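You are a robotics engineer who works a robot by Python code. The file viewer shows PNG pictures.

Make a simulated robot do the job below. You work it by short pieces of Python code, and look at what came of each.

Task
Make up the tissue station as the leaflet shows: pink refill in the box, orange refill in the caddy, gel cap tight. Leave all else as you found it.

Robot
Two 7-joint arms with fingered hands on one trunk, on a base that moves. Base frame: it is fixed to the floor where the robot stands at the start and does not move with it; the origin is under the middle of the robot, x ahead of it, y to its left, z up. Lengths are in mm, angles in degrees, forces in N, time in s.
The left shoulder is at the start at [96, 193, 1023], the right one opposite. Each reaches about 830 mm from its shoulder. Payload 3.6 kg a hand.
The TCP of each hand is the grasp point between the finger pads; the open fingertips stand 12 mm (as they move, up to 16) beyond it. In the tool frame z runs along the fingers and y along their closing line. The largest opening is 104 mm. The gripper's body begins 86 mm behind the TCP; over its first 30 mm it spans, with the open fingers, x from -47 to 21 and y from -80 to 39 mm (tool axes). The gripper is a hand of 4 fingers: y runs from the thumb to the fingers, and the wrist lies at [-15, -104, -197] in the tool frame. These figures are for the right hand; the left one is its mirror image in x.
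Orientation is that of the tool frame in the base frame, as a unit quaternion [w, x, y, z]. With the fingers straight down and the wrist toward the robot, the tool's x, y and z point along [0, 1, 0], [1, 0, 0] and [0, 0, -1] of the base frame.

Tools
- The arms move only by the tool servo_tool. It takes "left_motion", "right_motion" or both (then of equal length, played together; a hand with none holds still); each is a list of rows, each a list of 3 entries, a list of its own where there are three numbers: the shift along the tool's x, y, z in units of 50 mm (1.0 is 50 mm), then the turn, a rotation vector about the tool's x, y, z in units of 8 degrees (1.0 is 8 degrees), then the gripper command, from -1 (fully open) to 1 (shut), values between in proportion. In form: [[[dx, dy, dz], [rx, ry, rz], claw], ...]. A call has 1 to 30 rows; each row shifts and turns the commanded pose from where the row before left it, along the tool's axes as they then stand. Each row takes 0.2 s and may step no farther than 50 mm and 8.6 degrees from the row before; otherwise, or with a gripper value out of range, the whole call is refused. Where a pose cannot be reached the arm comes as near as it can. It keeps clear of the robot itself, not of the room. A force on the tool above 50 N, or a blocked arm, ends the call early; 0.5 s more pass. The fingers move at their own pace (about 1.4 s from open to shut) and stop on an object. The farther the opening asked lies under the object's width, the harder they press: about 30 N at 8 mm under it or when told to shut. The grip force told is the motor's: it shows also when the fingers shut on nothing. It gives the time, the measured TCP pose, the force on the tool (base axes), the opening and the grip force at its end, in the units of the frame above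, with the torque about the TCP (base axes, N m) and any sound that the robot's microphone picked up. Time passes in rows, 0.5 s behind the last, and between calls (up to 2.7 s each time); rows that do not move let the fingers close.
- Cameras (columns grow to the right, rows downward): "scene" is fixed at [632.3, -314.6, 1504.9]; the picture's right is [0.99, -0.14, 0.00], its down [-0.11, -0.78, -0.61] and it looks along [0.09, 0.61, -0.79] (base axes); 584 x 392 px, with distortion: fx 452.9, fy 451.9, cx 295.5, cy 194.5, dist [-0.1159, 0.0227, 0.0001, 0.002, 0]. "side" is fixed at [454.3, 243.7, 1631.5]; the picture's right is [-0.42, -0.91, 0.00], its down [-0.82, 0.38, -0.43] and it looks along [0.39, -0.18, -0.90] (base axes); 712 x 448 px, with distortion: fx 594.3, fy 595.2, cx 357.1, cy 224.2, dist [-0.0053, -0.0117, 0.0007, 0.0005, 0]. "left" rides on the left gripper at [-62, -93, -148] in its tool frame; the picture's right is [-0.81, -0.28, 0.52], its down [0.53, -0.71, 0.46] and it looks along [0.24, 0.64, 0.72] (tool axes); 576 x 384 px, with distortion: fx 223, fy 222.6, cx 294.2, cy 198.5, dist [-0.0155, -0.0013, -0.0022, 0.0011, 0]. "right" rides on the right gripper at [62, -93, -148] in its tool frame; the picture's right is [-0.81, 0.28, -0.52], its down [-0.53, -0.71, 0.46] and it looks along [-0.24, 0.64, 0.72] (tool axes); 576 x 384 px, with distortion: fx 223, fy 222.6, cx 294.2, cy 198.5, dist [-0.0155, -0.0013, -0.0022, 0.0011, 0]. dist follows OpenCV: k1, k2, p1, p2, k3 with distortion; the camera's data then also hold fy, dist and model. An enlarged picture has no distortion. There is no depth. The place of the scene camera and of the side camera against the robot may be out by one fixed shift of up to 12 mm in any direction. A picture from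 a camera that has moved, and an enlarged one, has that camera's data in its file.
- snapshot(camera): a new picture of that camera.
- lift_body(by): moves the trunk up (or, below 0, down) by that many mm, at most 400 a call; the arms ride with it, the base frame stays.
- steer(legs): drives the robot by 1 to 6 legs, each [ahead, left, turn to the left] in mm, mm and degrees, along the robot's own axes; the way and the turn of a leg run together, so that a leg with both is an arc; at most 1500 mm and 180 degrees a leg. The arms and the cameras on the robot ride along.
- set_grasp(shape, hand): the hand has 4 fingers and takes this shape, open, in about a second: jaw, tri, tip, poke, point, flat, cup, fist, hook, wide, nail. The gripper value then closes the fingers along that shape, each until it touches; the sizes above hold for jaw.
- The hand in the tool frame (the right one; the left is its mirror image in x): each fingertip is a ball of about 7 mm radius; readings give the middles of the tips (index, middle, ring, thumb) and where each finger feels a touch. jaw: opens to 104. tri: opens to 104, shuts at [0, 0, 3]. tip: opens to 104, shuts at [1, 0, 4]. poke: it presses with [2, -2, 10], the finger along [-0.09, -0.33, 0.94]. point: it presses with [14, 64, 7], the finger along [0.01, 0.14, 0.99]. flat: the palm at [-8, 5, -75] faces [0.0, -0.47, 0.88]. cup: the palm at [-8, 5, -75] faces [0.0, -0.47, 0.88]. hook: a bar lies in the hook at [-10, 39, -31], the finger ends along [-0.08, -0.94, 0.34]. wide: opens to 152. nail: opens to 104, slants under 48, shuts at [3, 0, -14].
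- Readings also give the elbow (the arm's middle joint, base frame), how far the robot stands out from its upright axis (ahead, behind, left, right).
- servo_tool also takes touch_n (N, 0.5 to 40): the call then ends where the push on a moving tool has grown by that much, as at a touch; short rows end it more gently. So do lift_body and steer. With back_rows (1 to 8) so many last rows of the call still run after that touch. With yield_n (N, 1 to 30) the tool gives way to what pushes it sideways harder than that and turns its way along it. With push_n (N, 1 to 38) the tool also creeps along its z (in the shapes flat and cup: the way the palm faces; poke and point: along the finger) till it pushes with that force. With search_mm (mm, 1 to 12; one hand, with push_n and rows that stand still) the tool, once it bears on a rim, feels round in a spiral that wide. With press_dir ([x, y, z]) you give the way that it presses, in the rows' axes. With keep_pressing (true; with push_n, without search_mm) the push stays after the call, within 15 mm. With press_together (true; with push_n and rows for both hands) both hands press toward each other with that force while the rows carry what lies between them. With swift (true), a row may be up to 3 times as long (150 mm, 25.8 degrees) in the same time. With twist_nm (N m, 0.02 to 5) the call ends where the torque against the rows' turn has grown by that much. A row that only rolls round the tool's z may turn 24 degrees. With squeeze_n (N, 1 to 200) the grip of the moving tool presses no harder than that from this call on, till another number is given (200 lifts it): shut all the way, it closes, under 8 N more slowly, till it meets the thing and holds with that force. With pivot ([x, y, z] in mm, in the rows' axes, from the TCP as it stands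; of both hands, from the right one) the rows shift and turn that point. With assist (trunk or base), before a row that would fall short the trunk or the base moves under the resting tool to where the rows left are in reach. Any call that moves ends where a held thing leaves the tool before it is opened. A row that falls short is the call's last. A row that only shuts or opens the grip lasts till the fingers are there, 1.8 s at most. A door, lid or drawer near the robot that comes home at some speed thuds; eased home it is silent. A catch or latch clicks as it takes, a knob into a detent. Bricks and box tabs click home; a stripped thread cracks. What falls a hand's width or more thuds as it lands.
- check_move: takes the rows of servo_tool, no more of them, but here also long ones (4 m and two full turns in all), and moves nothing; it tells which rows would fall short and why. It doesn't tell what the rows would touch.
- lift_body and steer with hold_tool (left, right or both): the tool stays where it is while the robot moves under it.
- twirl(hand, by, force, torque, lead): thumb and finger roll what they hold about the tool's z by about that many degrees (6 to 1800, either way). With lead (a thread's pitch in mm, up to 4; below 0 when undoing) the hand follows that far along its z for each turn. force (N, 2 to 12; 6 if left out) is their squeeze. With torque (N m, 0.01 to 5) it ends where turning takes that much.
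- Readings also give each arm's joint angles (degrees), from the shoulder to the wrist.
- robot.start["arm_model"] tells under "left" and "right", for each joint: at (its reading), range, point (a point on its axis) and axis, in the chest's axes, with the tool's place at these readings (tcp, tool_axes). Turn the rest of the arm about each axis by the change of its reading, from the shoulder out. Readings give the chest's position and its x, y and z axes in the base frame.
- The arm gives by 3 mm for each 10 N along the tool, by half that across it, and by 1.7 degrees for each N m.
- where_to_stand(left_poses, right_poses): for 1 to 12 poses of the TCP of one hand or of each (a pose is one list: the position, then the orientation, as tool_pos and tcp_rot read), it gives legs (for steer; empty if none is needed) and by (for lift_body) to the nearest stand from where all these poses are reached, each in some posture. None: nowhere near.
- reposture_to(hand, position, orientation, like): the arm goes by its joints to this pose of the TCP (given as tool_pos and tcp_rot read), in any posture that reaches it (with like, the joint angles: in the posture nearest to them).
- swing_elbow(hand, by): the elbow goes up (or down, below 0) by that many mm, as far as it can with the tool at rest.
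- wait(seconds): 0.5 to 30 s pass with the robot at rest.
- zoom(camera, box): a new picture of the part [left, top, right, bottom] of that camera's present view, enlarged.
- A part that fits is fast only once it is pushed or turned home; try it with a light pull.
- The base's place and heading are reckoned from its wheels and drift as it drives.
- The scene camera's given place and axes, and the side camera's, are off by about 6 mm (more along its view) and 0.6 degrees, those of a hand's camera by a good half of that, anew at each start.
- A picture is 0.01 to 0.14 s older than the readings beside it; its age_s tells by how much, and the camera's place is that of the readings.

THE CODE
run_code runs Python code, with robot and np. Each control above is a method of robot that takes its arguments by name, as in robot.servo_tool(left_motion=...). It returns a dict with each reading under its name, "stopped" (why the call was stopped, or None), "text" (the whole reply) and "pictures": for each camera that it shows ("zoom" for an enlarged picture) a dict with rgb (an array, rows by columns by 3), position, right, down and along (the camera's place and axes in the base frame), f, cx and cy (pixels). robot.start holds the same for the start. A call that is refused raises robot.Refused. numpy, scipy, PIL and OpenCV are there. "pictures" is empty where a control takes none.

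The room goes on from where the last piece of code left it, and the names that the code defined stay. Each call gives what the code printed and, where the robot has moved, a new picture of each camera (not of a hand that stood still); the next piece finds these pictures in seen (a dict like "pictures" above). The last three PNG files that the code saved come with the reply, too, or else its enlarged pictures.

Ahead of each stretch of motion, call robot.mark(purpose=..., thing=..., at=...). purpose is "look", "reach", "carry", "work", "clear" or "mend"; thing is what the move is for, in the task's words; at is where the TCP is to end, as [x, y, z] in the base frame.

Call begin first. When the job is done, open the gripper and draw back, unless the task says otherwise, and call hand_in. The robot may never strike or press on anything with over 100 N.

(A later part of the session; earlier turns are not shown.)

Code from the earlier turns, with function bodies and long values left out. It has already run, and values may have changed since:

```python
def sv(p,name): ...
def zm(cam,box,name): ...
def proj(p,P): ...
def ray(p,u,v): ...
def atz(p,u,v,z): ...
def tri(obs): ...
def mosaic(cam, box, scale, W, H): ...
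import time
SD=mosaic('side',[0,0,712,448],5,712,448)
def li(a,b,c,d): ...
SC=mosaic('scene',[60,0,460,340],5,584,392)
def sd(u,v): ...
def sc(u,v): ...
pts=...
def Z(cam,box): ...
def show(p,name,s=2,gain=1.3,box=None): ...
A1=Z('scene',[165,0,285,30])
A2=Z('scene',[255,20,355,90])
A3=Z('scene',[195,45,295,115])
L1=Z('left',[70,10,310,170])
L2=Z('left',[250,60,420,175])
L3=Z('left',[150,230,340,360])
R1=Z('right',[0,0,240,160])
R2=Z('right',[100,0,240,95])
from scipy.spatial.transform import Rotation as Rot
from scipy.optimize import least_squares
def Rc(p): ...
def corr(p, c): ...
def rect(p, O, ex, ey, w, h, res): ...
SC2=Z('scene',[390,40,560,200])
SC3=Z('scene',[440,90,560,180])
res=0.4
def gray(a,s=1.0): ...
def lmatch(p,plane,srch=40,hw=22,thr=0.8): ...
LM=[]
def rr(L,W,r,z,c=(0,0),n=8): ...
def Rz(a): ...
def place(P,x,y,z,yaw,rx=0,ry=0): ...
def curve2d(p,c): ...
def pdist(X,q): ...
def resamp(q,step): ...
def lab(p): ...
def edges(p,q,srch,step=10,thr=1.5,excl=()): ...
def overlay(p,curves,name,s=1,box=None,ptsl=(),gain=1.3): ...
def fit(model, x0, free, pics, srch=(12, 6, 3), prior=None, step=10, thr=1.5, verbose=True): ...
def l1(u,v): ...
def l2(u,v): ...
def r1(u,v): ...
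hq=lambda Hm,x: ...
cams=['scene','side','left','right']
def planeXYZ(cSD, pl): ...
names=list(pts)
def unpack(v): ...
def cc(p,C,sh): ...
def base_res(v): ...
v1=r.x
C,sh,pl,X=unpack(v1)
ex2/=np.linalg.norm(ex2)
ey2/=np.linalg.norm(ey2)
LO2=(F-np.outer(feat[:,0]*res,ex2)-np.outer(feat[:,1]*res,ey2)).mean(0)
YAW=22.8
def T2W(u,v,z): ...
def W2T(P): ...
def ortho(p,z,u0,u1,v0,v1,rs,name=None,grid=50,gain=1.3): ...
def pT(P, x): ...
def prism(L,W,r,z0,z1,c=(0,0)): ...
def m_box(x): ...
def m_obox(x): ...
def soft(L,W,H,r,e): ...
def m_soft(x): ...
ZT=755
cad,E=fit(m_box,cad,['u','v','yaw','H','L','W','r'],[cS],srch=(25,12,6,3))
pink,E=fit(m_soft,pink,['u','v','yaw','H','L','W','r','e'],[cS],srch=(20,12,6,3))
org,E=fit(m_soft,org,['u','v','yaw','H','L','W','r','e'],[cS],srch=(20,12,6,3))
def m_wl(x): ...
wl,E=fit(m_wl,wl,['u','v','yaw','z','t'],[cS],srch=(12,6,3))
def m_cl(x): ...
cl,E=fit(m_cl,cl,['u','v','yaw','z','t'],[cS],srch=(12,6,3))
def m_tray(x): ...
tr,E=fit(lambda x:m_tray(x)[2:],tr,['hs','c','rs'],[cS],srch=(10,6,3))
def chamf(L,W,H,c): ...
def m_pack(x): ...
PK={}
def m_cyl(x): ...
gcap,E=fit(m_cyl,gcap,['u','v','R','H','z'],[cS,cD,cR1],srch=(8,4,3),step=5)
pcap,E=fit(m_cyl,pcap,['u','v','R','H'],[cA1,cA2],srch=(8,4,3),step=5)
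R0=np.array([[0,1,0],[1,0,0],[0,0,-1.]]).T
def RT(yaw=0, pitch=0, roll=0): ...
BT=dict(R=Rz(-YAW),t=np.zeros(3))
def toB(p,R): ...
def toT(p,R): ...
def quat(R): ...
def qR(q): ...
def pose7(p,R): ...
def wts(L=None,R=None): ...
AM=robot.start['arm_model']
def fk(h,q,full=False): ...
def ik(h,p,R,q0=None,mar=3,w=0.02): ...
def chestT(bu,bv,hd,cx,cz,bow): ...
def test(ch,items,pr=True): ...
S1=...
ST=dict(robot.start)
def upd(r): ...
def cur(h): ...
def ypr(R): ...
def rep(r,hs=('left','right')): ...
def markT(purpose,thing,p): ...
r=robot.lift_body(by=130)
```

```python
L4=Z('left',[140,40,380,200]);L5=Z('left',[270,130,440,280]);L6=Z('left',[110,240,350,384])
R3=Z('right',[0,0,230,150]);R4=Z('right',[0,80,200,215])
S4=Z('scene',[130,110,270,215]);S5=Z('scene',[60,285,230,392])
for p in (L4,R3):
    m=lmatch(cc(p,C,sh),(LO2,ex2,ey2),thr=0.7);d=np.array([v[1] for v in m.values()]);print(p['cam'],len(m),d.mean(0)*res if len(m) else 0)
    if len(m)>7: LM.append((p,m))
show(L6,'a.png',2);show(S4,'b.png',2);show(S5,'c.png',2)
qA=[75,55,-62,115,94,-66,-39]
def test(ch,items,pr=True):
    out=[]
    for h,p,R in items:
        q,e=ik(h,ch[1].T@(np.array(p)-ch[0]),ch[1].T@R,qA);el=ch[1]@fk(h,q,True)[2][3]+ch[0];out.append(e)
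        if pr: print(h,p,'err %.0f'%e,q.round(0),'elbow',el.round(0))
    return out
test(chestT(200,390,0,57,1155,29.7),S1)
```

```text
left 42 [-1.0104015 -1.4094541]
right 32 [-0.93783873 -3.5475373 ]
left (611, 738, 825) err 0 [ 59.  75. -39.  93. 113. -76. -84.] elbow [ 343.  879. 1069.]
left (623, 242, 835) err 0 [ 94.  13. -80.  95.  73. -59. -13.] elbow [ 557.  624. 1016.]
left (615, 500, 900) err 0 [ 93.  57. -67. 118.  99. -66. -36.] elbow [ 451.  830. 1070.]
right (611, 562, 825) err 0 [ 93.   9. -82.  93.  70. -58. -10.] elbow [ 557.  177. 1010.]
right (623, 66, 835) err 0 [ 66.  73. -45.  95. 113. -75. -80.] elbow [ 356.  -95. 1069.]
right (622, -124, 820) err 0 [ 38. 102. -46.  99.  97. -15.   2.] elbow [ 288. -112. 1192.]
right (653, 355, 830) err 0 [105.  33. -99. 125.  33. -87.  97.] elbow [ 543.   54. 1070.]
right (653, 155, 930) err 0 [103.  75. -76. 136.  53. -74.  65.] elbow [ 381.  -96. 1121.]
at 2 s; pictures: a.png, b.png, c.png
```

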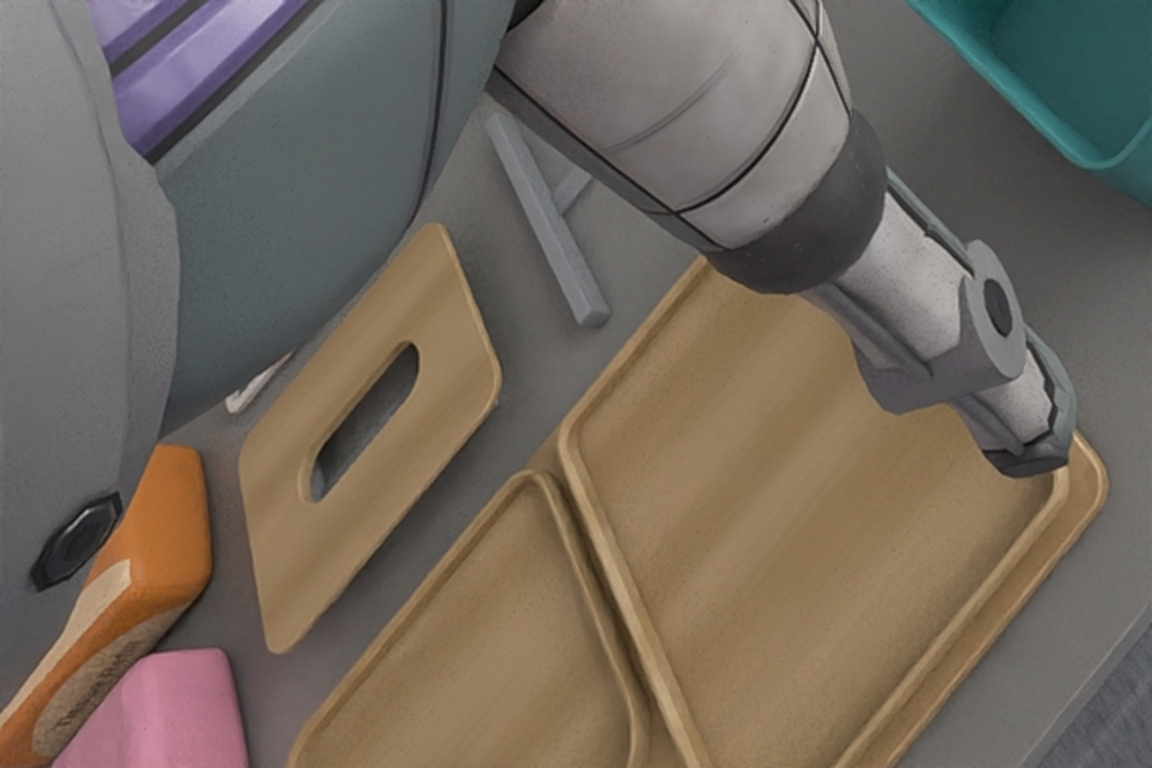

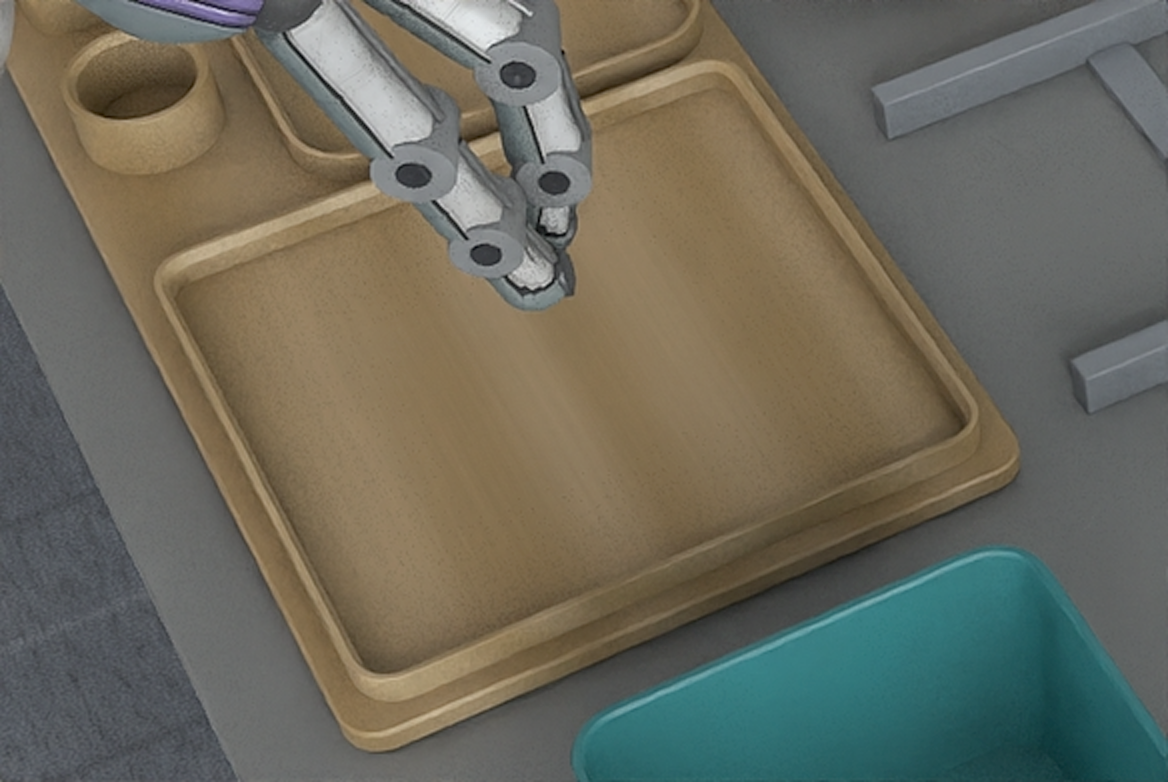

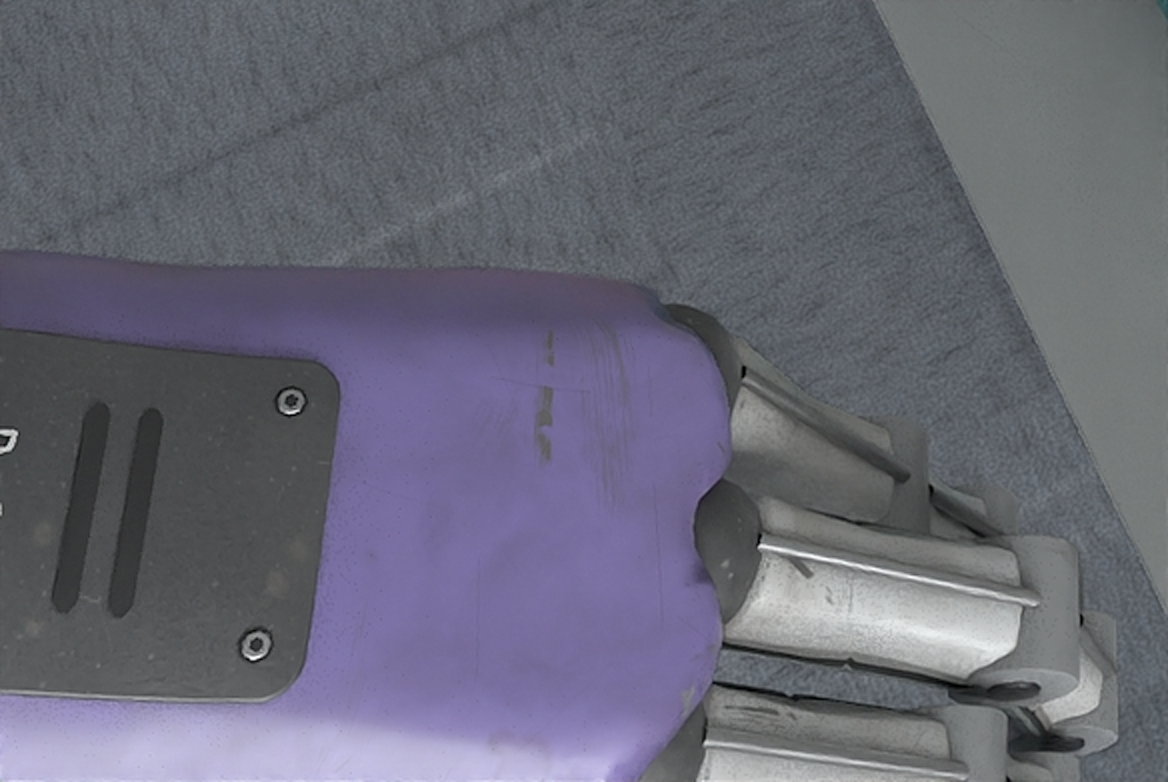

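```python
def m_trayh(x): return [('hull',pT(prism(x['L'],x['W'],12,0,x['t']),x))]
bxT=dict(u=621.7,v=-123.6,z=755,yaw=0,L=130.3,W=178.3,r=14,H=90.3)
OB={'box':[m_box,bxT,['u','v','yaw','L','W','H'],[SC,SD,L2,R1,L5,R3,R4]],
    'tray':[m_trayh,tr,['u','v','yaw','L','t'],[SC,SD,S4,L3,L6]],
    'wl':[m_wl,wl,['u','v','yaw','z','t'],[SC,A3,L6]],
    'gcap':[m_cyl,gcap,['u','v','R','H'],[SC,SD,R1,L5,R4]],
    'b1':[m_pack,PK['b1'],['u','v','yaw','H'],[SC,SD,R1,L2,R3]],
    'cl':[m_cl,cl,['u','v','yaw','z','t'],[SC,A2,SD]]}
def joint(v,srchs=(8,4,3)):
    global ZT
    for s in srchs:
        C,sh,pl,X=unpack(v);E=[]
        for n,(m,x,fr,ps) in OB.items():
            for p in ps:
                q=cc(p,C,sh);q['_lab']=lab(p)
                for ci,c in enumerate(m(x)):
                    Xe=edges(q,curve2d(q,c),s,14,1.5,p.get('excl',()))
                    if len(Xe): E.append((n,p,ci,Xe))
        keys=[(n,k) for n in OB for k in OB[n][2]];nv=len(v)
        def f(w):
            C,sh,pl,X=unpack(w[:nv]);xs={n:dict(OB[n][1]) for n in OB}
            for n in xs:
                if 'z' not in OB[n][2]: xs[n]['z']=w[nv]
            for (n,k),a in zip(keys,w[nv+1:]): xs[n][k]=a
            cs={n:OB[n][0](xs[n]) for n in OB};cp={}
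            out=[base_res(w[:nv])]
            for n,p,ci,Xe in E:
                if id(p) not in cp: cp[id(p)]=cc(p,C,sh)
                out.append(pdist(Xe,curve2d(cp[id(p)],cs[n][ci]))/1.5)
            f.xs=xs
            return np.concatenate(out)
        r=least_squares(f,np.r_[v,ZT,[OB[n][1][k] for n,k in keys]],loss='soft_l1' if s>4 else 'huber',f_scale=1.0,max_nfev=12,x_scale='jac')
        f(r.x);v=r.x[:nv];ZT=r.x[nv]
        for n in OB: OB[n][1].update(f.xs[n])
    sg=np.sqrt(np.diag(np.linalg.pinv(r.jac.T@r.jac)))
    print('ZT',ZT,sg[nv],'inl',(abs(r.fun)<1).mean())
    for n in OB: print(n,{k:round(float(OB[n][1][k]),1) for k in OB[n][2]})
    print('sig',sg[nv+1:nv+4].round(2),sg[12:24].round(2))
    return v
t=time.time();v2=joint(v1);C,sh,pl,X=unpack(v2);print({c:C[c].round(2) for c in cams},sh.round(1),time.time()-t)
```

```text
ZT 750.0537434101936 3.4222644079431097 inl 0.9234997709573981
box {'u': 624.4, 'v': -125.5, 'yaw': -0.2, 'L': 132.1, 'W': 180.2, 'H': 89.6}
tray {'u': 627.3, 'v': 253.2, 'yaw': -0.2, 'L': 213.5, 't': 5.7}
wl {'u': 829.8, 'v': 348.6, 'yaw': -0.1, 'z': 772.3, 't': 4.9}
gcap {'u': 649.4, 'v': -277.2, 'R': 13.3, 'H': 23.9}
b1 {'u': 787.7, 'v': -257.3, 'yaw': 94.5, 'H': 107.5}
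cl {'u': 1028.1, 'v': 366.1, 'yaw': -0.2, 'z': 757.4, 't': 4.2}
sig [2.94 1.82 0.15] [1.61 1.47 4.29 0.08 0.08 0.1  1.61 1.48 4.31 0.09 0.07 0.1 ]
{'scene': array([ 7.78, -0.93, -4.06, -0.5 ,  0.02, -0.3 ]), 'side': array([-1.37,  2.68,  0.59,  0.25,  0.24,  0.15]), 'left': array([ 1.23,  1.67,  3.1 ,  0.58,  0.29, -0.15]), 'right': array([ 1.83, -0.89, -4.36, -0.77, -0.06, -0.02])} [5.6 3.7 2.1] 103.7066433429718
at 2 s; pictures: none, as the robot has not moved
```

```python
def baseT():
    x,y,h=ST['robot x, y, heading'];p,R=toT([x,y,0],Rz(h));return p[0],p[1],np.degrees(np.arctan2(R[1,0],R[0,0]))
def leg_to(u,v,hd):
    u0,v0,h0=baseT();d=Rz(-h0)@[u-u0,v-v0,0];th=np.radians(hd-h0)
    if abs(th)>1e-4: d=Rz(-np.degrees(th)/2)@d*(th/2)/np.sin(th/2)
    return [round(float(d[0]),1),round(float(d[1]),1),round(float(np.degrees(th)),2)]
lg=leg_to(200,390,0);print(lg)
markT('reach','caddy',(611,738,825))
r=robot.steer(legs=[lg]);rep(r);print(baseT(),r['stands out'])
```

```text
[121.0, 425.8, 22.8]
t 6.3 stopped: None
  left [ 691.4  563.5 1044.6] ypr [ 1. -0.  0.] F [ 0.5  1.3 -0.3] M [-0.    0.02 -0.01] w 103.7 g 0.1 q [92, 38, -35, 125, 51, -115, 53]
  right [ 722.1  215.9 1094.3] ypr [ 1.1 -0.1 -0.1] F [-0.  -0.3  0.2] M [-0.04  0.05  0.  ] w 103.7 g 0.1 q [112, 50, -52, 115, -114, 102, -127]
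(np.float64(198.60249202253428), np.float64(396.8467968403414), np.float64(1.3000000000000027)) [597.0, 264.0, 450.0, 492.0]
at 6 s; pictures: scene, right, left, side
```

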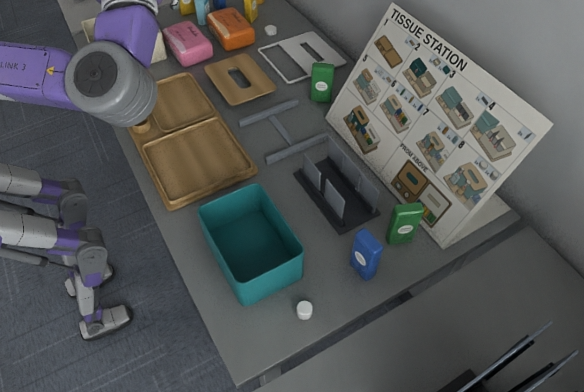

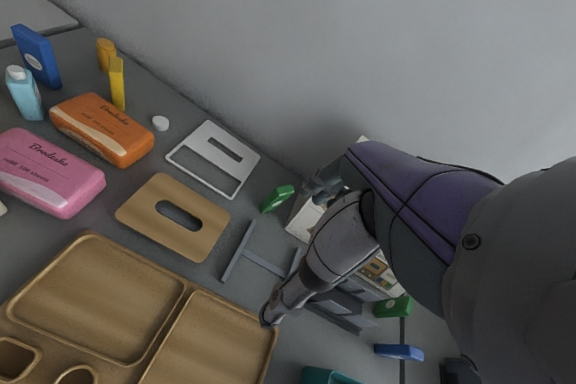

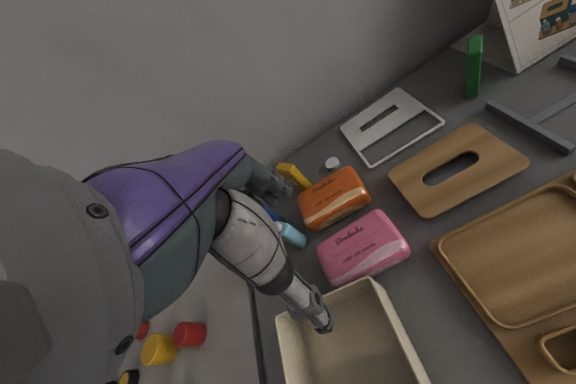

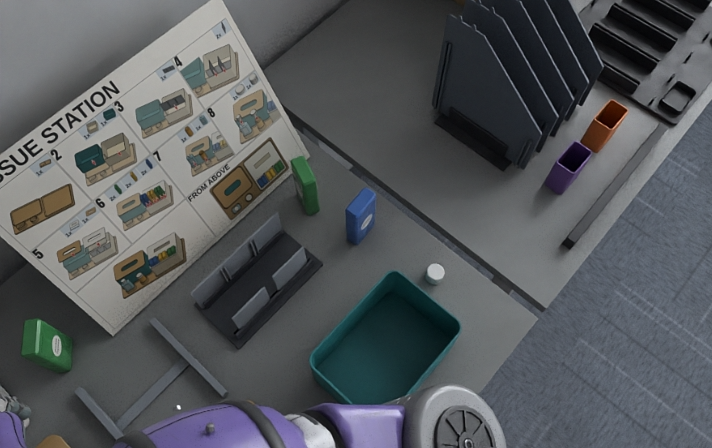

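```python
STAND=[0];STP={0:np.zeros(3)}
_pid={}
def tag(p,st=None):
    p['st']=STAND[0] if st is None else st
    if p['cam'] in('left','right'):
        key=(p['cam'],)+tuple(np.round(p['position'],1))+tuple(np.round(p['along'],3));p['pid']=_pid.setdefault(key,len(_pid))
    return p
for p in (SC,SD,SC2,SC3,A1,A2,A3,L1,L2,L3,R1,R2,L4,L5,L6,R3,R4,S4): tag(p,0)
_Z=Z
def Z(cam,box): return tag(_Z(cam,box))
G={};PRI={}
def addv(n,v,sg=None,mu=None):
    if n not in G: G[n]=float(v)
    if sg: PRI[n]=(float(v if mu is None else mu),sg)
for c in cams:
    k=1 if c in('scene','side') else 0.6
    for i,s in enumerate([4,4,6,.5,.5,.5]): addv(f'{c}.c{i}',C[c][i],s*k,0)
for i in range(3): addv(f'sh{i}',sh[i],6,0)
addv('ZT',ZT,20,752)
def newstand():
    STAND[0]+=1;s=STAND[0];x,y,_=ST['robot x, y, heading'];STP[s]=np.array([x,y,0.])
    pv=[G.get(f'st{s-1}.{i}',0) for i in range(3)]
    d=Rz(pv[2])@(STP[s]-STP[s-1])-(STP[s]-STP[s-1])
    for i,(a,sg) in enumerate(zip([pv[0]+d[0],pv[1]+d[1],pv[2]],[15,15,1.5])): addv(f'st{s}.{i}',a,sg)
def pvars(p):
    v=[f"{p['cam']}.c{i}" for i in range(6)]
    if p['cam'] in('scene','side'): return v+['sh0','sh1','sh2']
    for i,s in enumerate([.3,.3,.3,.07,.07,.07]): addv(f"p{p['pid']}.{i}",0,s);v.append(f"p{p['pid']}.{i}")
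    if p['st']: v+=[f"st{p['st']}.{i}" for i in range(3)]
    return v
def rvm(r):
    th=np.linalg.norm(r)
    if th<1e-12: return np.eye(3)
    a=r/th;K=np.array([[0,-a[2],a[1]],[a[2],0,-a[0]],[-a[1],a[0],0]]);return np.eye(3)+np.sin(th)*K+(1-np.cos(th))*K@K
def Rz(a): a=np.radians(a);c,s=np.cos(a),np.sin(a);return np.array([[c,-s,0],[s,c,0],[0,0,1.]])
def cp(p):
    vs=pvars(p);c=np.array([G[v] for v in vs[:6]]);q=dict(p)
    if '_R' not in p: p['_R']=Rc(p)
    R=p['_R'];pos=np.array(p['position'],float)
    if p['cam'] in('scene','side'): pos=pos+[G['sh0'],G['sh1'],G['sh2']]
    else: c=c+[G[v] for v in vs[6:12]]
    pos=pos+R@c[:3];R=R@rvm(np.radians(c[3:]))
    if len(vs)==15:
        dx,dy,da=[G[v] for v in vs[12:]];M=Rz(da);o=STP[p['st']];pos=M@(pos-o)+o+[dx,dy,0];R=M@R
    q['position']=pos;q['right'],q['down'],q['along']=R.T;q['_lab']=p.get('_lab')
    if q['_lab'] is None: del q['_lab']
    return q
def setBT():
    s=STAND[0];dx,dy,da=[G.get(f'st{s}.{i}',0) for i in range(3)];M=Rz(da);o=STP[s]
    BT['R']=Rz(-YAW)@M;BT['t']=Rz(-YAW)@(o-M@o+[dx,dy,0])
OBJ={}
def addobj(n,model,x,free,share={}):
    o=dict(m=model,fix=dict(x),var={})
    for k in free: G[f'{n}.{k}']=float(x[k]);o['var'][k]=f'{n}.{k}';PRI[f'{n}.{k}']=(float(x[k]),30 if k in 'uvz' else 10)
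    o['var'].update(share)
    if 'z' not in o['var']: o['var']['z']='ZT'
    OBJ[n]=o
def ox(n):
    o=OBJ[n];x=dict(o['fix']);x.update({k:G[v] for k,v in o['var'].items()});return x
def oc(n): return OBJ[n]['m'](ox(n))
FAC={}
def addedges(n,p,srch,step=12,thr=1.5,sg=1.3,only=None):
    lab(p);q=cp(p)
    E=[(ci,edges(q,curve2d(q,c),srch,step,thr,p.get('excl',()))) for ci,c in enumerate(oc(n)) if only is None or ci in only]
    E=[e for e in E if len(e[1])]
    if not E: FAC.pop((n,id(p)),None);return
    def f():
        q=cp(p);cs=oc(n);return np.concatenate([pdist(X,curve2d(q,cs[ci])) for ci,X in E])/sg
    FAC[(n,id(p))]=dict(v=pvars(p)+list(OBJ[n]['var'].values()),f=f,E=E,p=p,fs=max(1,srch/5))
def solve(only=None,it=8,facs=None):
    fs=[F for k,F in FAC.items() if facs is None or facs(k)]
    vs=sorted({v for F in fs for v in F['v'] if only is None or only(v)});ix={v:i for i,v in enumerate(vs)};n=len(vs)
    fs=[F for F in fs if any(v in ix for v in F['v'])]
    for _ in range(it):
        Hs=np.zeros((n,n));g=np.zeros(n)
        for F in fs:
            r=F['f']();w=1/(1+(r/F.get('fs',1.5))**2);vv=[v for v in dict.fromkeys(F['v']) if v in ix];J=[]
            for v in vv:
                G[v]+=1e-3;J.append((F['f']()-r)/1e-3);G[v]-=1e-3
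            J=np.array(J).T;J[np.abs(J)>1e3]=0;ii=[ix[v] for v in vv];Hs[np.ix_(ii,ii)]+=J.T@(J*w[:,None]);g[ii]+=J.T@(w*r);F['r']=r
        for v in vs:
            if v in PRI: mu,sg=PRI[v];Hs[ix[v],ix[v]]+=1/sg**2;g[ix[v]]+=(G[v]-mu)/sg**2
        d=np.linalg.solve(Hs+1e-6*np.eye(n),-g)
        for v in vs: G[v]+=d[ix[v]]
        if abs(d).max()<0.02: break
    SG.update(zip(vs,np.sqrt(np.diag(np.linalg.inv(Hs+1e-6*np.eye(n))))));setBT()
SG={}
def pro(*ns):
    for n in ns: print(n,{k:f"{G[v]:.1f}±{SG.get(v,0):.1f}" for k,v in OBJ[n]['var'].items()},[(F['p']['cam'][0:2],len(F['r']),round(float((abs(F['r'])<1).mean()),2)) for k,F in FAC.items() if k[0]==n and 'r' in F])
def prc():
    for c in cams: print(c,[round(G[f'{c}.c{i}'],2) for i in range(6)],[round(SG.get(f'{c}.c{i}',0),2) for i in range(6)])
    print('sh',[round(G[f'sh{i}'],1) for i in range(3)],'ZT',round(G['ZT'],2),round(SG.get('ZT',0),2),'stand',[round(G.get(f'st{STAND[0]}.{i}',0),2) for i in range(3)])
for i in range(3): addv(f'pl{i}',pl[i],10)
def addleaf(p,m):
    ks=list(m);uv=np.array([m[k][0] for k in ks])
    FAC[('leaf',id(p))]=dict(v=pvars(p)+pvars(SD)+['pl0','pl1','pl2'],f=lambda:((proj(cp(p),planeXYZ(cp(SD),[G['pl0'],G['pl1'],G['pl2']])[ks])-uv)/0.7).ravel(),p=p)
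for p,m in LM: addleaf(p,m)
def addpt(n,obs,x0,sg=1.3):
    for i in range(3): addv(f'{n}.{i}',x0[i])
    for p,u,w in obs:
        FAC[(n,id(p))]=dict(v=pvars(p)+[f'{n}.{i}' for i in range(3)],f=lambda p=p,u=u,w=w:(proj(cp(p),[G[f'{n}.{i}'] for i in range(3)])-[u,w])/sg,p=p)
for n,x in zip(names,X): addpt(n,pts[n],x)
for a,b in [('rackFL','rackFR'),('leafBL','leafBR'),('longTL','longTR'),('s1TL','s2TR'),('H1','H2')]:
    FAC[('lev',a)]=dict(v=[a+'.2',b+'.2'],f=lambda a=a,b=b:np.array([(G[a+'.2']-G[b+'.2'])/.4]))
PICS={}
for n,(m,x,fr,ps) in OB.items():
    addobj(n,m,x,fr);PICS[n]=list(ps)
    for p in ps: addedges(n,p,3)
addobj('cad',m_box,dict(cad,u=615,v=651,L=187.5,W=180),['u','v','yaw','L','W','H']);PICS['cad']=[SC]
addobj('pink',m_soft,dict(pink,u=770,v=562),['u','v','yaw','L','W','H','r','e']);PICS['pink']=[SC]
addobj('org',m_soft,dict(org,u=907,v=567),['u','v','yaw'],{k:'pink.'+k for k in('L','W','H','r','e')});PICS['org']=[SC,A1]
addobj('pcap',m_cyl,dict(pcap,u=1017,v=524),['u','v','R','H']);PICS['pcap']=[A1,A2]
def refit(ns,srchs,only=None,ps=None):
    for s in srchs:
        for n in ns:
            for p in PICS[n]:
                if ps is None or any(p is q for q in ps): addedges(n,p,s)
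        solve(only,it=5)
ns=['cad','pink','org','pcap']
refit(ns,(15,8,4),lambda v:v.split('.')[0] in ns)
t=time.time();solve();print(time.time()-t);prc();pro(*OBJ)
newstand()
L7=Z('left',[260,140,440,300]);L8=Z('left',[330,70,576,234]);L9=Z('left',[420,170,576,384]);L10=Z('left',[260,265,440,384])
R5=Z('right',[0,15,195,145]);R6=Z('right',[100,110,290,270]);R7=Z('right',[0,220,280,384]);R8=Z('right',[0,85,170,225])
allc=lambda:sum([oc(n) for n in ('tray','wl','cl','cad','pink','org','pcap')],[])
overlay(cp(L7),allc(),'a.png',1.5);overlay(cp(R5),allc(),'b.png',2);overlay(cp(R6),allc(),'c.png',1.5)
```

```text
16.113463640213013
scene [np.float64(5.53), np.float64(-2.37), np.float64(-1.57), np.float64(-0.26), np.float64(0.04), np.float64(-0.47)] [np.float64(2.77), np.float64(2.79), np.float64(3.23), np.float64(0.04), np.float64(0.1), np.float64(0.13)]
side [np.float64(1.05), np.float64(3.25), np.float64(0.54), np.float64(0.27), np.float64(-0.04), np.float64(0.14)] [np.float64(2.79), np.float64(2.76), np.float64(3.22), np.float64(0.04), np.float64(0.09), np.float64(0.15)]
left [np.float64(1.0), np.float64(-0.23), np.float64(2.29), np.float64(0.51), np.float64(-0.02), np.float64(-0.14)] [np.float64(1.71), np.float64(1.67), np.float64(2.22), np.float64(0.1), np.float64(0.1), np.float64(0.13)]
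right [np.float64(-0.39), np.float64(0.16), np.float64(-3.27), np.float64(-0.29), np.float64(-0.09), np.float64(0.2)] [np.float64(1.7), np.float64(1.68), np.float64(2.25), np.float64(0.11), np.float64(0.1), np.float64(0.13)]
sh [np.float64(6.0), np.float64(2.1), np.float64(0.9)] ZT 755.18 2.1 stand [0, 0, 0]
box {'u': '624.4±1.9', 'v': '-124.6±1.8', 'yaw': '-0.0±0.2', 'L': '131.1±0.2', 'W': '179.1±0.2', 'H': '88.5±0.3', 'z': '755.2±2.1'} [('sc', 132, 0.95), ('si', 143, 0.87), ('le', 52, 0.94), ('ri', 62, 0.98), ('le', 72, 0.88), ('ri', 37, 0.86), ('ri', 88, 0.95)]
tray {'u': '626.3±2.2', 'v': '253.1±1.9', 'yaw': '-0.1±0.2', 'L': '211.9±0.3', 't': '6.9±0.5', 'z': '755.2±2.1'} [('sc', 61, 1.0), ('si', 28, 0.93), ('sc', 84, 1.0), ('le', 48, 0.35), ('le', 57, 0.54)]
wl {'u': '828.1±2.4', 'v': '348.3±2.2', 'yaw': '-0.0±0.2', 'z': '777.3±2.2', 't': '4.7±0.2'} [('sc', 93, 0.88), ('sc', 117, 0.89), ('le', 61, 0.97)]
gcap {'u': '649.7±1.9', 'v': '-275.1±1.9', 'R': '13.3±0.1', 'H': '22.9±0.5', 'z': '755.2±2.1'} [('sc', 22, 0.82), ('si', 26, 0.85), ('ri', 11, 1.0), ('le', 10, 0.9), ('ri', 11, 0.91)]
b1 {'u': '786.8±1.9', 'v': '-255.1±2.0', 'yaw': '94.8±0.3', 'H': '106.3±0.3', 'z': '755.2±2.1'} [('sc', 51, 1.0), ('si', 59, 0.95), ('ri', 31, 0.81), ('le', 36, 0.92), ('ri', 24, 1.0)]
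cl {'u': '1024.7±2.4', 'v': '365.0±2.5', 'yaw': '-0.0±0.2', 'z': '764.3±2.2', 't': '3.8±0.1'} [('sc', 155, 0.98), ('sc', 178, 0.96), ('si', 64, 0.98)]
cad {'u': '613.9±3.0', 'v': '646.9±2.5', 'yaw': '-1.5±0.2', 'L': '185.3±0.5', 'W': '177.4±2.3', 'H': '83.5±1.2', 'z': '755.2±2.1'} [('sc', 88, 1.0)]
pink {'u': '767.8±2.8', 'v': '559.9±2.9', 'yaw': '2.9±0.3', 'L': '97.0±0.5', 'W': '155.7±1.6', 'H': '51.1±2.3', 'r': '19.2±1.0', 'e': '12.4±1.9', 'z': '755.2±2.1'} [('sc', 60, 0.95)]
org {'u': '904.0±2.9', 'v': '563.8±3.0', 'yaw': '-2.0±0.3', 'L': '97.0±0.5', 'W': '155.7±1.6', 'H': '51.1±2.3', 'r': '19.2±1.0', 'e': '12.4±1.9', 'z': '755.2±2.1'} [('sc', 57, 0.96), ('sc', 58, 1.0)]
pcap {'u': '1012.8±2.8', 'v': '520.3±2.7', 'R': '17.8±0.3', 'H': '14.1±0.6', 'z': '755.2±2.1'} [('sc', 15, 1.0), ('sc', 17, 1.0)]
at 6 s; pictures: a.png, b.png, c.png
```

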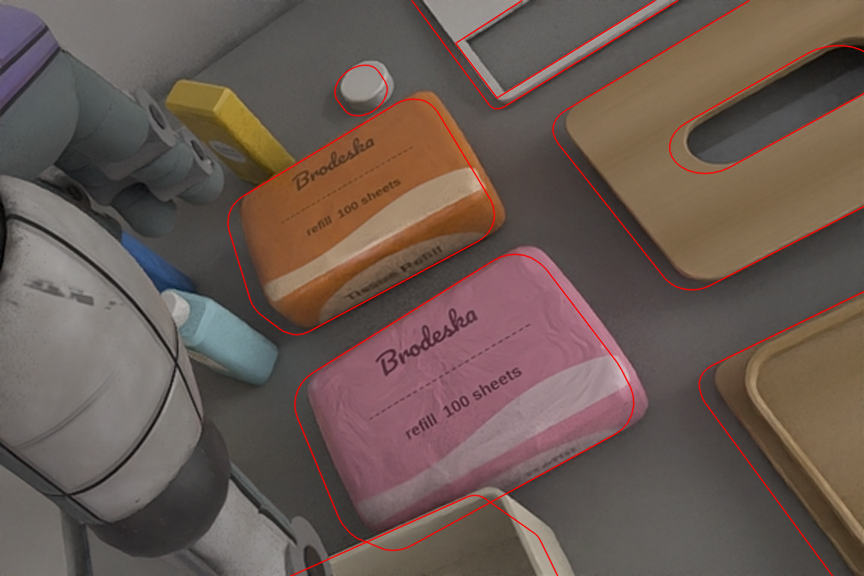

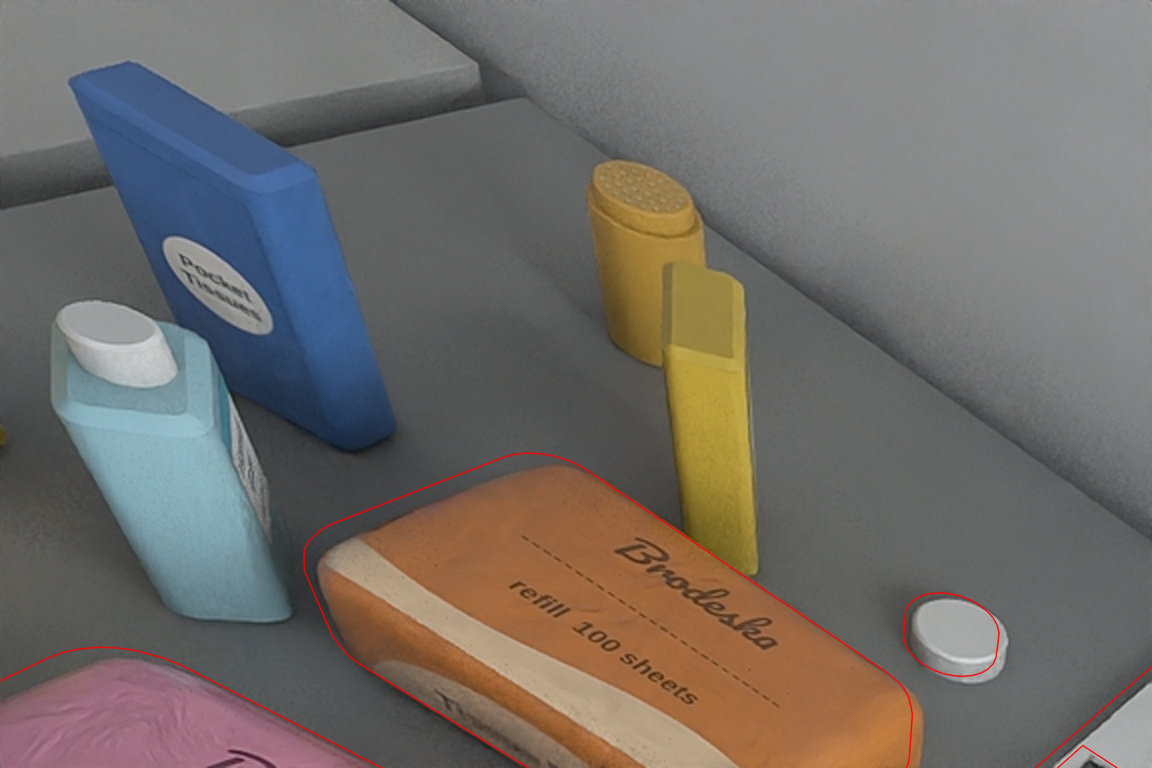

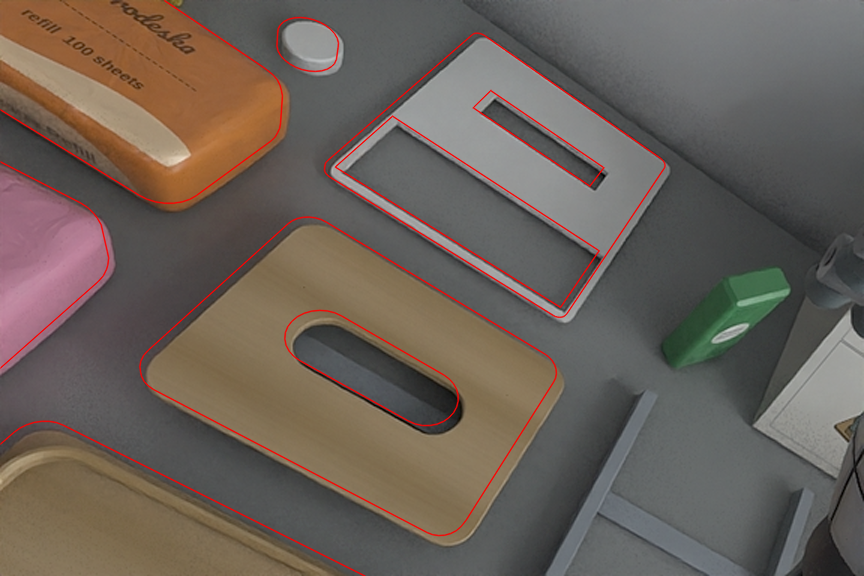

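```python
def prc():
    for c in cams: print(c,np.round([G[f'{c}.c{i}'] for i in range(6)],2),np.round([SG.get(f'{c}.c{i}',0) for i in range(6)],2))
    print('sh',np.round([G[f'sh{i}'] for i in range(3)],1),'ZT %.2f %.2f'%(G['ZT'],SG.get('ZT',0)),'stand',np.round([G.get(f'st{STAND[0]}.{i}',0) for i in range(3)],2))
def m_tray2(x):
    return [('hull',pT(np.vstack([prism(x['L'],x['W'],12,0,x['t']),rr(130.5+2*x['fo'],179+2*x['fo'],14+x['fo'],x['hf'],(29.9,101.3)),rr(186+2*x['fo'],179+2*x['fo'],7+x['fo'],x['hf'],(0,-100.5))]),x))]
addobj('tray',m_tray2,dict(ox('tray'),W=407,fo=5.5,hf=18),['u','v','yaw','L','t','W','hf'])
new={'tray':[L9,R7],'wl':[L8,R6],'cl':[L8,R6],'pink':[L7,R8],'org':[L7,R8],'pcap':[L7,R5,R6],'cad':[L10]}
for n,ps in new.items(): PICS[n]+=ps
NP=[L7,L8,L9,L10,R5,R6,R7,R8]
refit(['wl','pink','org'],(16,10),lambda v:v.startswith('st1'),NP)
refit(list(new),(7,),lambda v:v.startswith('st1') or v.split('.')[0] in new)
refit(list(new),(4,3))
prc();pro(*OBJ)
overlay(cp(L10),allc(),'a.png',1.2);overlay(cp(R7),allc(),'b.png',1.5);overlay(cp(L8),allc(),'c.png',1.5)
```

```text
scene [ 5.71 -2.36 -1.62 -0.24  0.04 -0.54] [2.77 2.79 3.22 0.02 0.1  0.13]
side [ 1.16  3.39  0.28  0.29 -0.08  0.12] [2.78 2.76 3.22 0.04 0.08 0.15]
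left [ 0.85 -0.04  1.8   0.52 -0.04 -0.11] [1.7  1.66 2.21 0.1  0.09 0.13]
right [-0.29  0.07 -2.58 -0.23 -0.08  0.17] [1.7  1.67 2.23 0.1  0.1  0.13]
sh [5.9 1.9 1. ] ZT 755.51 2.05 stand [0.45 1.74 0.35]
box {'u': '624.7±1.9', 'v': '-124.6±1.8', 'yaw': '0.0±0.2', 'L': '131.1±0.1', 'W': '179.2±0.2', 'H': '88.3±0.2', 'z': '755.5±2.1'} [('sc', 132, 0.95), ('si', 143, 0.87), ('le', 52, 0.85), ('ri', 62, 0.98), ('le', 72, 0.9), ('ri', 37, 0.86), ('ri', 88, 0.95)]
tray {'u': '626.4±2.2', 'v': '251.4±1.9', 'yaw': '0.1±0.2', 'L': '212.3±0.3', 't': '4.8±0.8', 'W': '402.6±0.4', 'hf': '17.4±0.4', 'z': '755.5±2.1'} [('sc', 60, 0.97), ('si', 28, 0.93), ('sc', 83, 1.0), ('le', 43, 0.72), ('le', 59, 0.66), ('le', 48, 0.98), ('ri', 66, 0.92)]
wl {'u': '827.1±2.4', 'v': '346.2±2.1', 'yaw': '0.0±0.2', 'z': '779.5±2.0', 't': '4.2±0.2'} [('sc', 94, 0.87), ('sc', 118, 0.87), ('le', 62, 0.97), ('le', 94, 0.88), ('ri', 81, 0.93)]
gcap {'u': '650.1±1.9', 'v': '-275.1±1.9', 'R': '13.3±0.1', 'H': '22.7±0.5', 'z': '755.5±2.1'} [('sc', 22, 0.82), ('si', 26, 0.85), ('ri', 11, 1.0), ('le', 10, 0.9), ('ri', 11, 0.91)]
b1 {'u': '787.2±1.9', 'v': '-255.0±2.0', 'yaw': '94.8±0.3', 'H': '106.3±0.3', 'z': '755.5±2.1'} [('sc', 51, 1.0), ('si', 59, 0.95), ('ri', 31, 0.84), ('le', 36, 0.94), ('ri', 24, 1.0)]
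cl {'u': '1024.6±2.4', 'v': '365.3±2.5', 'yaw': '0.0±0.2', 'z': '764.9±2.1', 't': '3.8±0.1'} [('sc', 155, 0.99), ('sc', 180, 0.98), ('si', 63, 0.97), ('le', 109, 0.78), ('ri', 105, 0.75)]
cad {'u': '613.2±3.0', 'v': '644.5±1.9', 'yaw': '-1.4±0.2', 'L': '184.8±0.3', 'W': '177.9±0.5', 'H': '84.7±0.5', 'z': '755.5±2.1'} [('sc', 88, 0.84), ('le', 72, 1.0)]
pink {'u': '766.7±2.8', 'v': '557.4±2.1', 'yaw': '3.0±0.2', 'L': '96.0±0.3', 'W': '151.0±0.4', 'H': '54.6±0.6', 'r': '16.0±0.5', 'e': '13.8±0.6', 'z': '755.5±2.1'} [('sc', 60, 0.92), ('le', 52, 0.85), ('ri', 63, 1.0)]
org {'u': '902.6±2.8', 'v': '561.5±2.3', 'yaw': '-1.8±0.2', 'L': '96.0±0.3', 'W': '151.0±0.4', 'H': '54.6±0.6', 'r': '16.0±0.5', 'e': '13.8±0.6', 'z': '755.5±2.1'} [('sc', 57, 0.96), ('sc', 59, 0.97), ('le', 42, 0.93), ('ri', 62, 0.97)]
pcap {'u': '1012.8±2.8', 'v': '521.2±2.5', 'R': '17.8±0.2', 'H': '14.1±0.5', 'z': '755.5±2.1'} [('sc', 15, 1.0), ('sc', 17, 1.0), ('le', 9, 0.89), ('ri', 12, 1.0), ('ri', 10, 1.0)]
at 6 s; pictures: a.png, b.png, c.png
```

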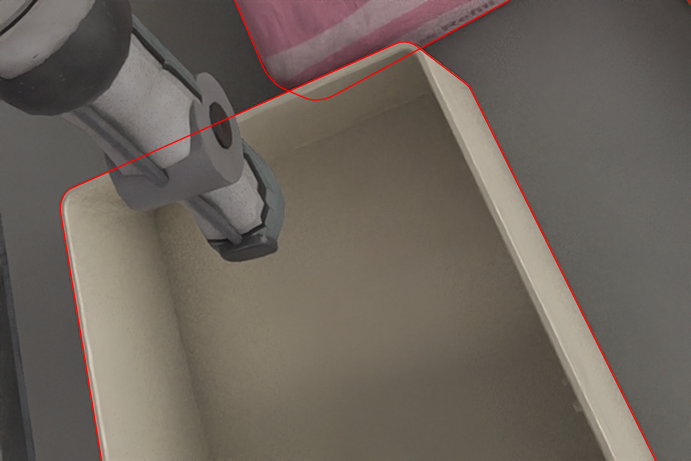

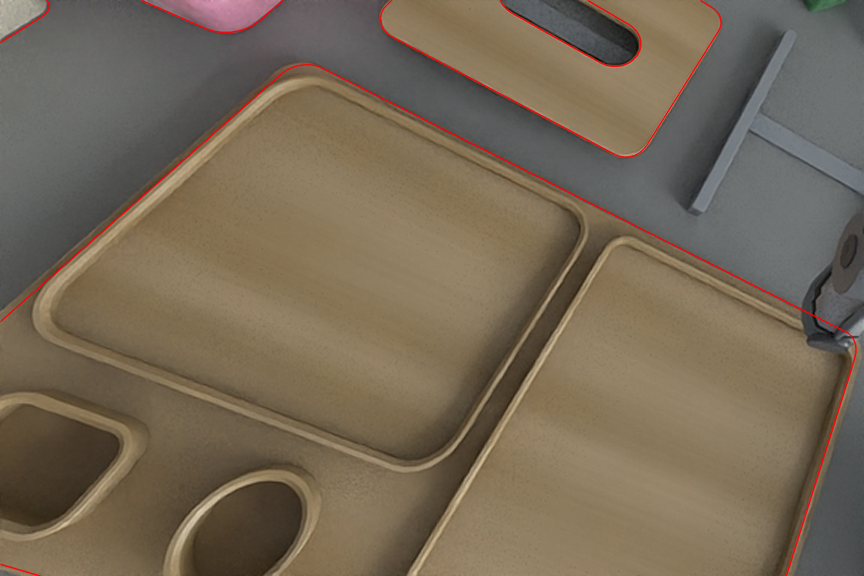

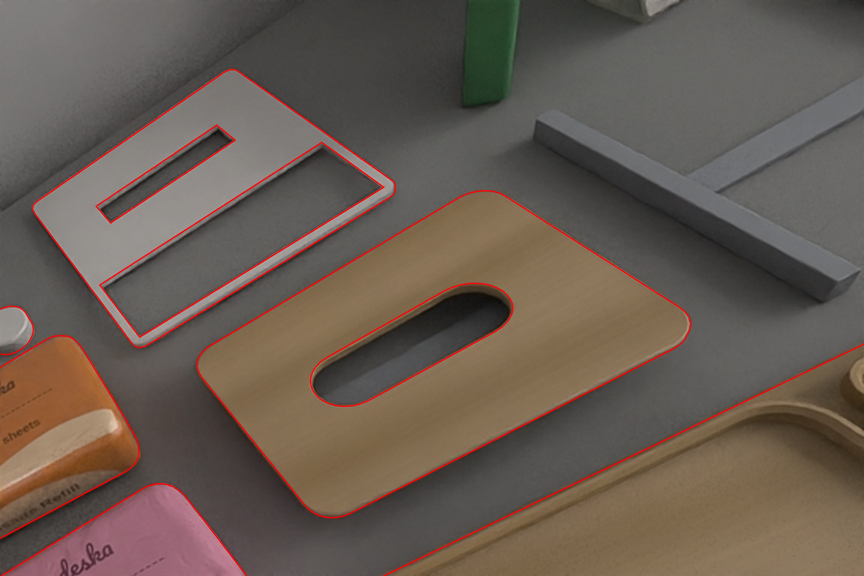

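```python
def m_tray3(x):
    fo=x['fo'];sw=x['sw']
    return m_tray2(x)+[('hull',pT(prism(30+2*sw,46+2*sw,7+sw,x['t'],x['hs'],(x['gu'],x['gv'])),x)),('hull',pT(prism(2*x['rs'],2*x['rs'],x['rs']-.01,x['t'],x['hs'],(x['pu'],x['pv'])),x))]
addobj('tray',m_tray3,dict(ox('tray'),v=253.2,W=407,t=8,hf=18,sw=5,hs=30,rs=23,gu=-74.3,gv=146,pu=-74,pv=62.2),['u','v','yaw','L','t','W','hf','hs'])
PRI['tray.t']=(8,.3);PRI['tray.W']=(407,.5)
S6=Z('scene',[130,70,230,140]);PICS['tray']+=[S6]
refit(['tray'],(4,3),lambda v:v.startswith('tray'))
def m_gel(x): return [('hull',pT(chamf(x['L'],x['W'],x['H'],x['c']),x)),('hull',pT(soft(2*x['R'],2*x['R'],x['Hn'],x['R']-.01,1)+[0,0,x['H']],x))]
def m_pick(x): return [('hull',pT(np.vstack([soft(2*x['R'],2*x['R'],x['H'],x['R']-.01,1),rr(2*x['Rn'],2*x['Rn'],x['Rn']-.01,x['H']+x['Hn'])]),x))]
sharep={'H':'b1.H'}
pb=dict(z=ZT,L=51.6,W=23,H=106.3,c=3.7)
addobj('y1',m_pack,dict(pb,u=1006,v=618,yaw=38),['u','v','yaw'],sharep);PICS['y1']=[A1,R5,L7]
addobj('y2',m_pack,dict(pb,u=844,v=757,yaw=-3),['u','v','yaw'],sharep);PICS['y2']=[A1]
addobj('b2',m_pack,dict(pb,u=944,v=745,yaw=95),['u','v','yaw'],sharep);PICS['b2']=[A1,R5]
addobj('g1',m_pack,dict(pb,u=977,v=186,yaw=-38),['u','v','yaw'],sharep);PICS['g1']=[SC,SD,R6,L8]
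addobj('g2',m_pack,dict(pb,u=888,v=-237,yaw=-22),['u','v','yaw'],sharep);PICS['g2']=[SC,SD,L2]
addobj('gel',m_gel,dict(u=871,v=681,z=ZT,yaw=38,L=46,W=28,H=80,c=4.5,R=10,Hn=15),['u','v','yaw','L','W','H','R','Hn']);PICS['gel']=[A1,R5,L7]
addobj('pick',m_pick,dict(u=1070,v=699,z=ZT,yaw=0,R=17.5,H=64,Rn=15.5,Hn=8),['u','v','R','H','Rn','Hn']);PICS['pick']=[A1,R5]
ns=['y1','y2','b2','g1','g2','gel','pick']
refit(ns,(14,9),lambda v:v.split('.')[0] in ns and v.split('.')[1] in('u','v','yaw','H'))
refit(ns,(6,3),lambda v:v.split('.')[0] in ns)
pro('tray',*ns)
cs=sum([oc(n) for n in ns],[])
overlay(cp(R5),cs,'a.png',1.5);overlay(cp(A1),cs,'b.png',1.5);overlay(cp(R7),oc('tray'),'c.png',1.5)
```

```text
tray {'u': '625.9±0.1', 'v': '252.4±0.1', 'yaw': '0.1±0.0', 'L': '211.2±0.1', 't': '8.4±0.2', 'W': '404.7±0.2', 'hf': '18.0±0.2', 'hs': '28.6±0.4', 'z': '755.5±2.1'} [('sc', 61, 1.0), ('si', 29, 0.86), ('sc', 107, 0.86), ('le', 46, 0.76), ('le', 61, 0.67), ('le', 67, 0.45), ('ri', 103, 0.82), ('sc', 82, 0.67)]
y1 {'u': '996.9±0.2', 'v': '615.4±0.3', 'yaw': '40.8±0.4', 'H': '106.3±0.3', 'z': '755.5±2.1'} [('sc', 34, 0.88), ('ri', 31, 0.74), ('le', 20, 0.8)]
y2 {'u': '842.3±0.3', 'v': '756.8±0.7', 'yaw': '3.4±2.9', 'H': '106.3±0.3', 'z': '755.5±2.1'} [('sc', 29, 0.83)]
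b2 {'u': '938.3±0.2', 'v': '725.0±0.3', 'yaw': '95.5±0.5', 'H': '106.3±0.3', 'z': '755.5±2.1'} [('sc', 22, 0.86), ('ri', 45, 0.91)]
g1 {'u': '977.7±0.1', 'v': '188.5±0.0', 'yaw': '-38.8±0.2', 'H': '106.3±0.3', 'z': '755.5±2.1'} [('sc', 46, 0.54), ('si', 73, 0.96), ('ri', 19, 0.95), ('le', 13, 0.92)]
g2 {'u': '888.3±0.1', 'v': '-237.1±0.1', 'yaw': '-21.9±0.2', 'H': '106.3±0.3', 'z': '755.5±2.1'} [('sc', 52, 0.96), ('si', 59, 0.9), ('le', 34, 0.97)]
gel {'u': '866.6±0.2', 'v': '678.7±0.3', 'yaw': '44.7±0.7', 'L': '46.1±0.8', 'W': '27.5±0.3', 'H': '83.7±0.5', 'R': '9.4±0.2', 'Hn': '12.8±0.6', 'z': '755.5±2.1'} [('sc', 41, 0.85), ('ri', 46, 0.87), ('le', 22, 0.91)]
pick {'u': '1066.8±0.4', 'v': '700.8±0.5', 'R': '17.5±0.2', 'H': '63.5±3.0', 'Rn': '14.5±1.3', 'Hn': '6.4±2.9', 'z': '755.5±2.1'} [('sc', 17, 0.82), ('ri', 21, 0.81)]
at 6 s; pictures: a.png, b.png, c.png
```

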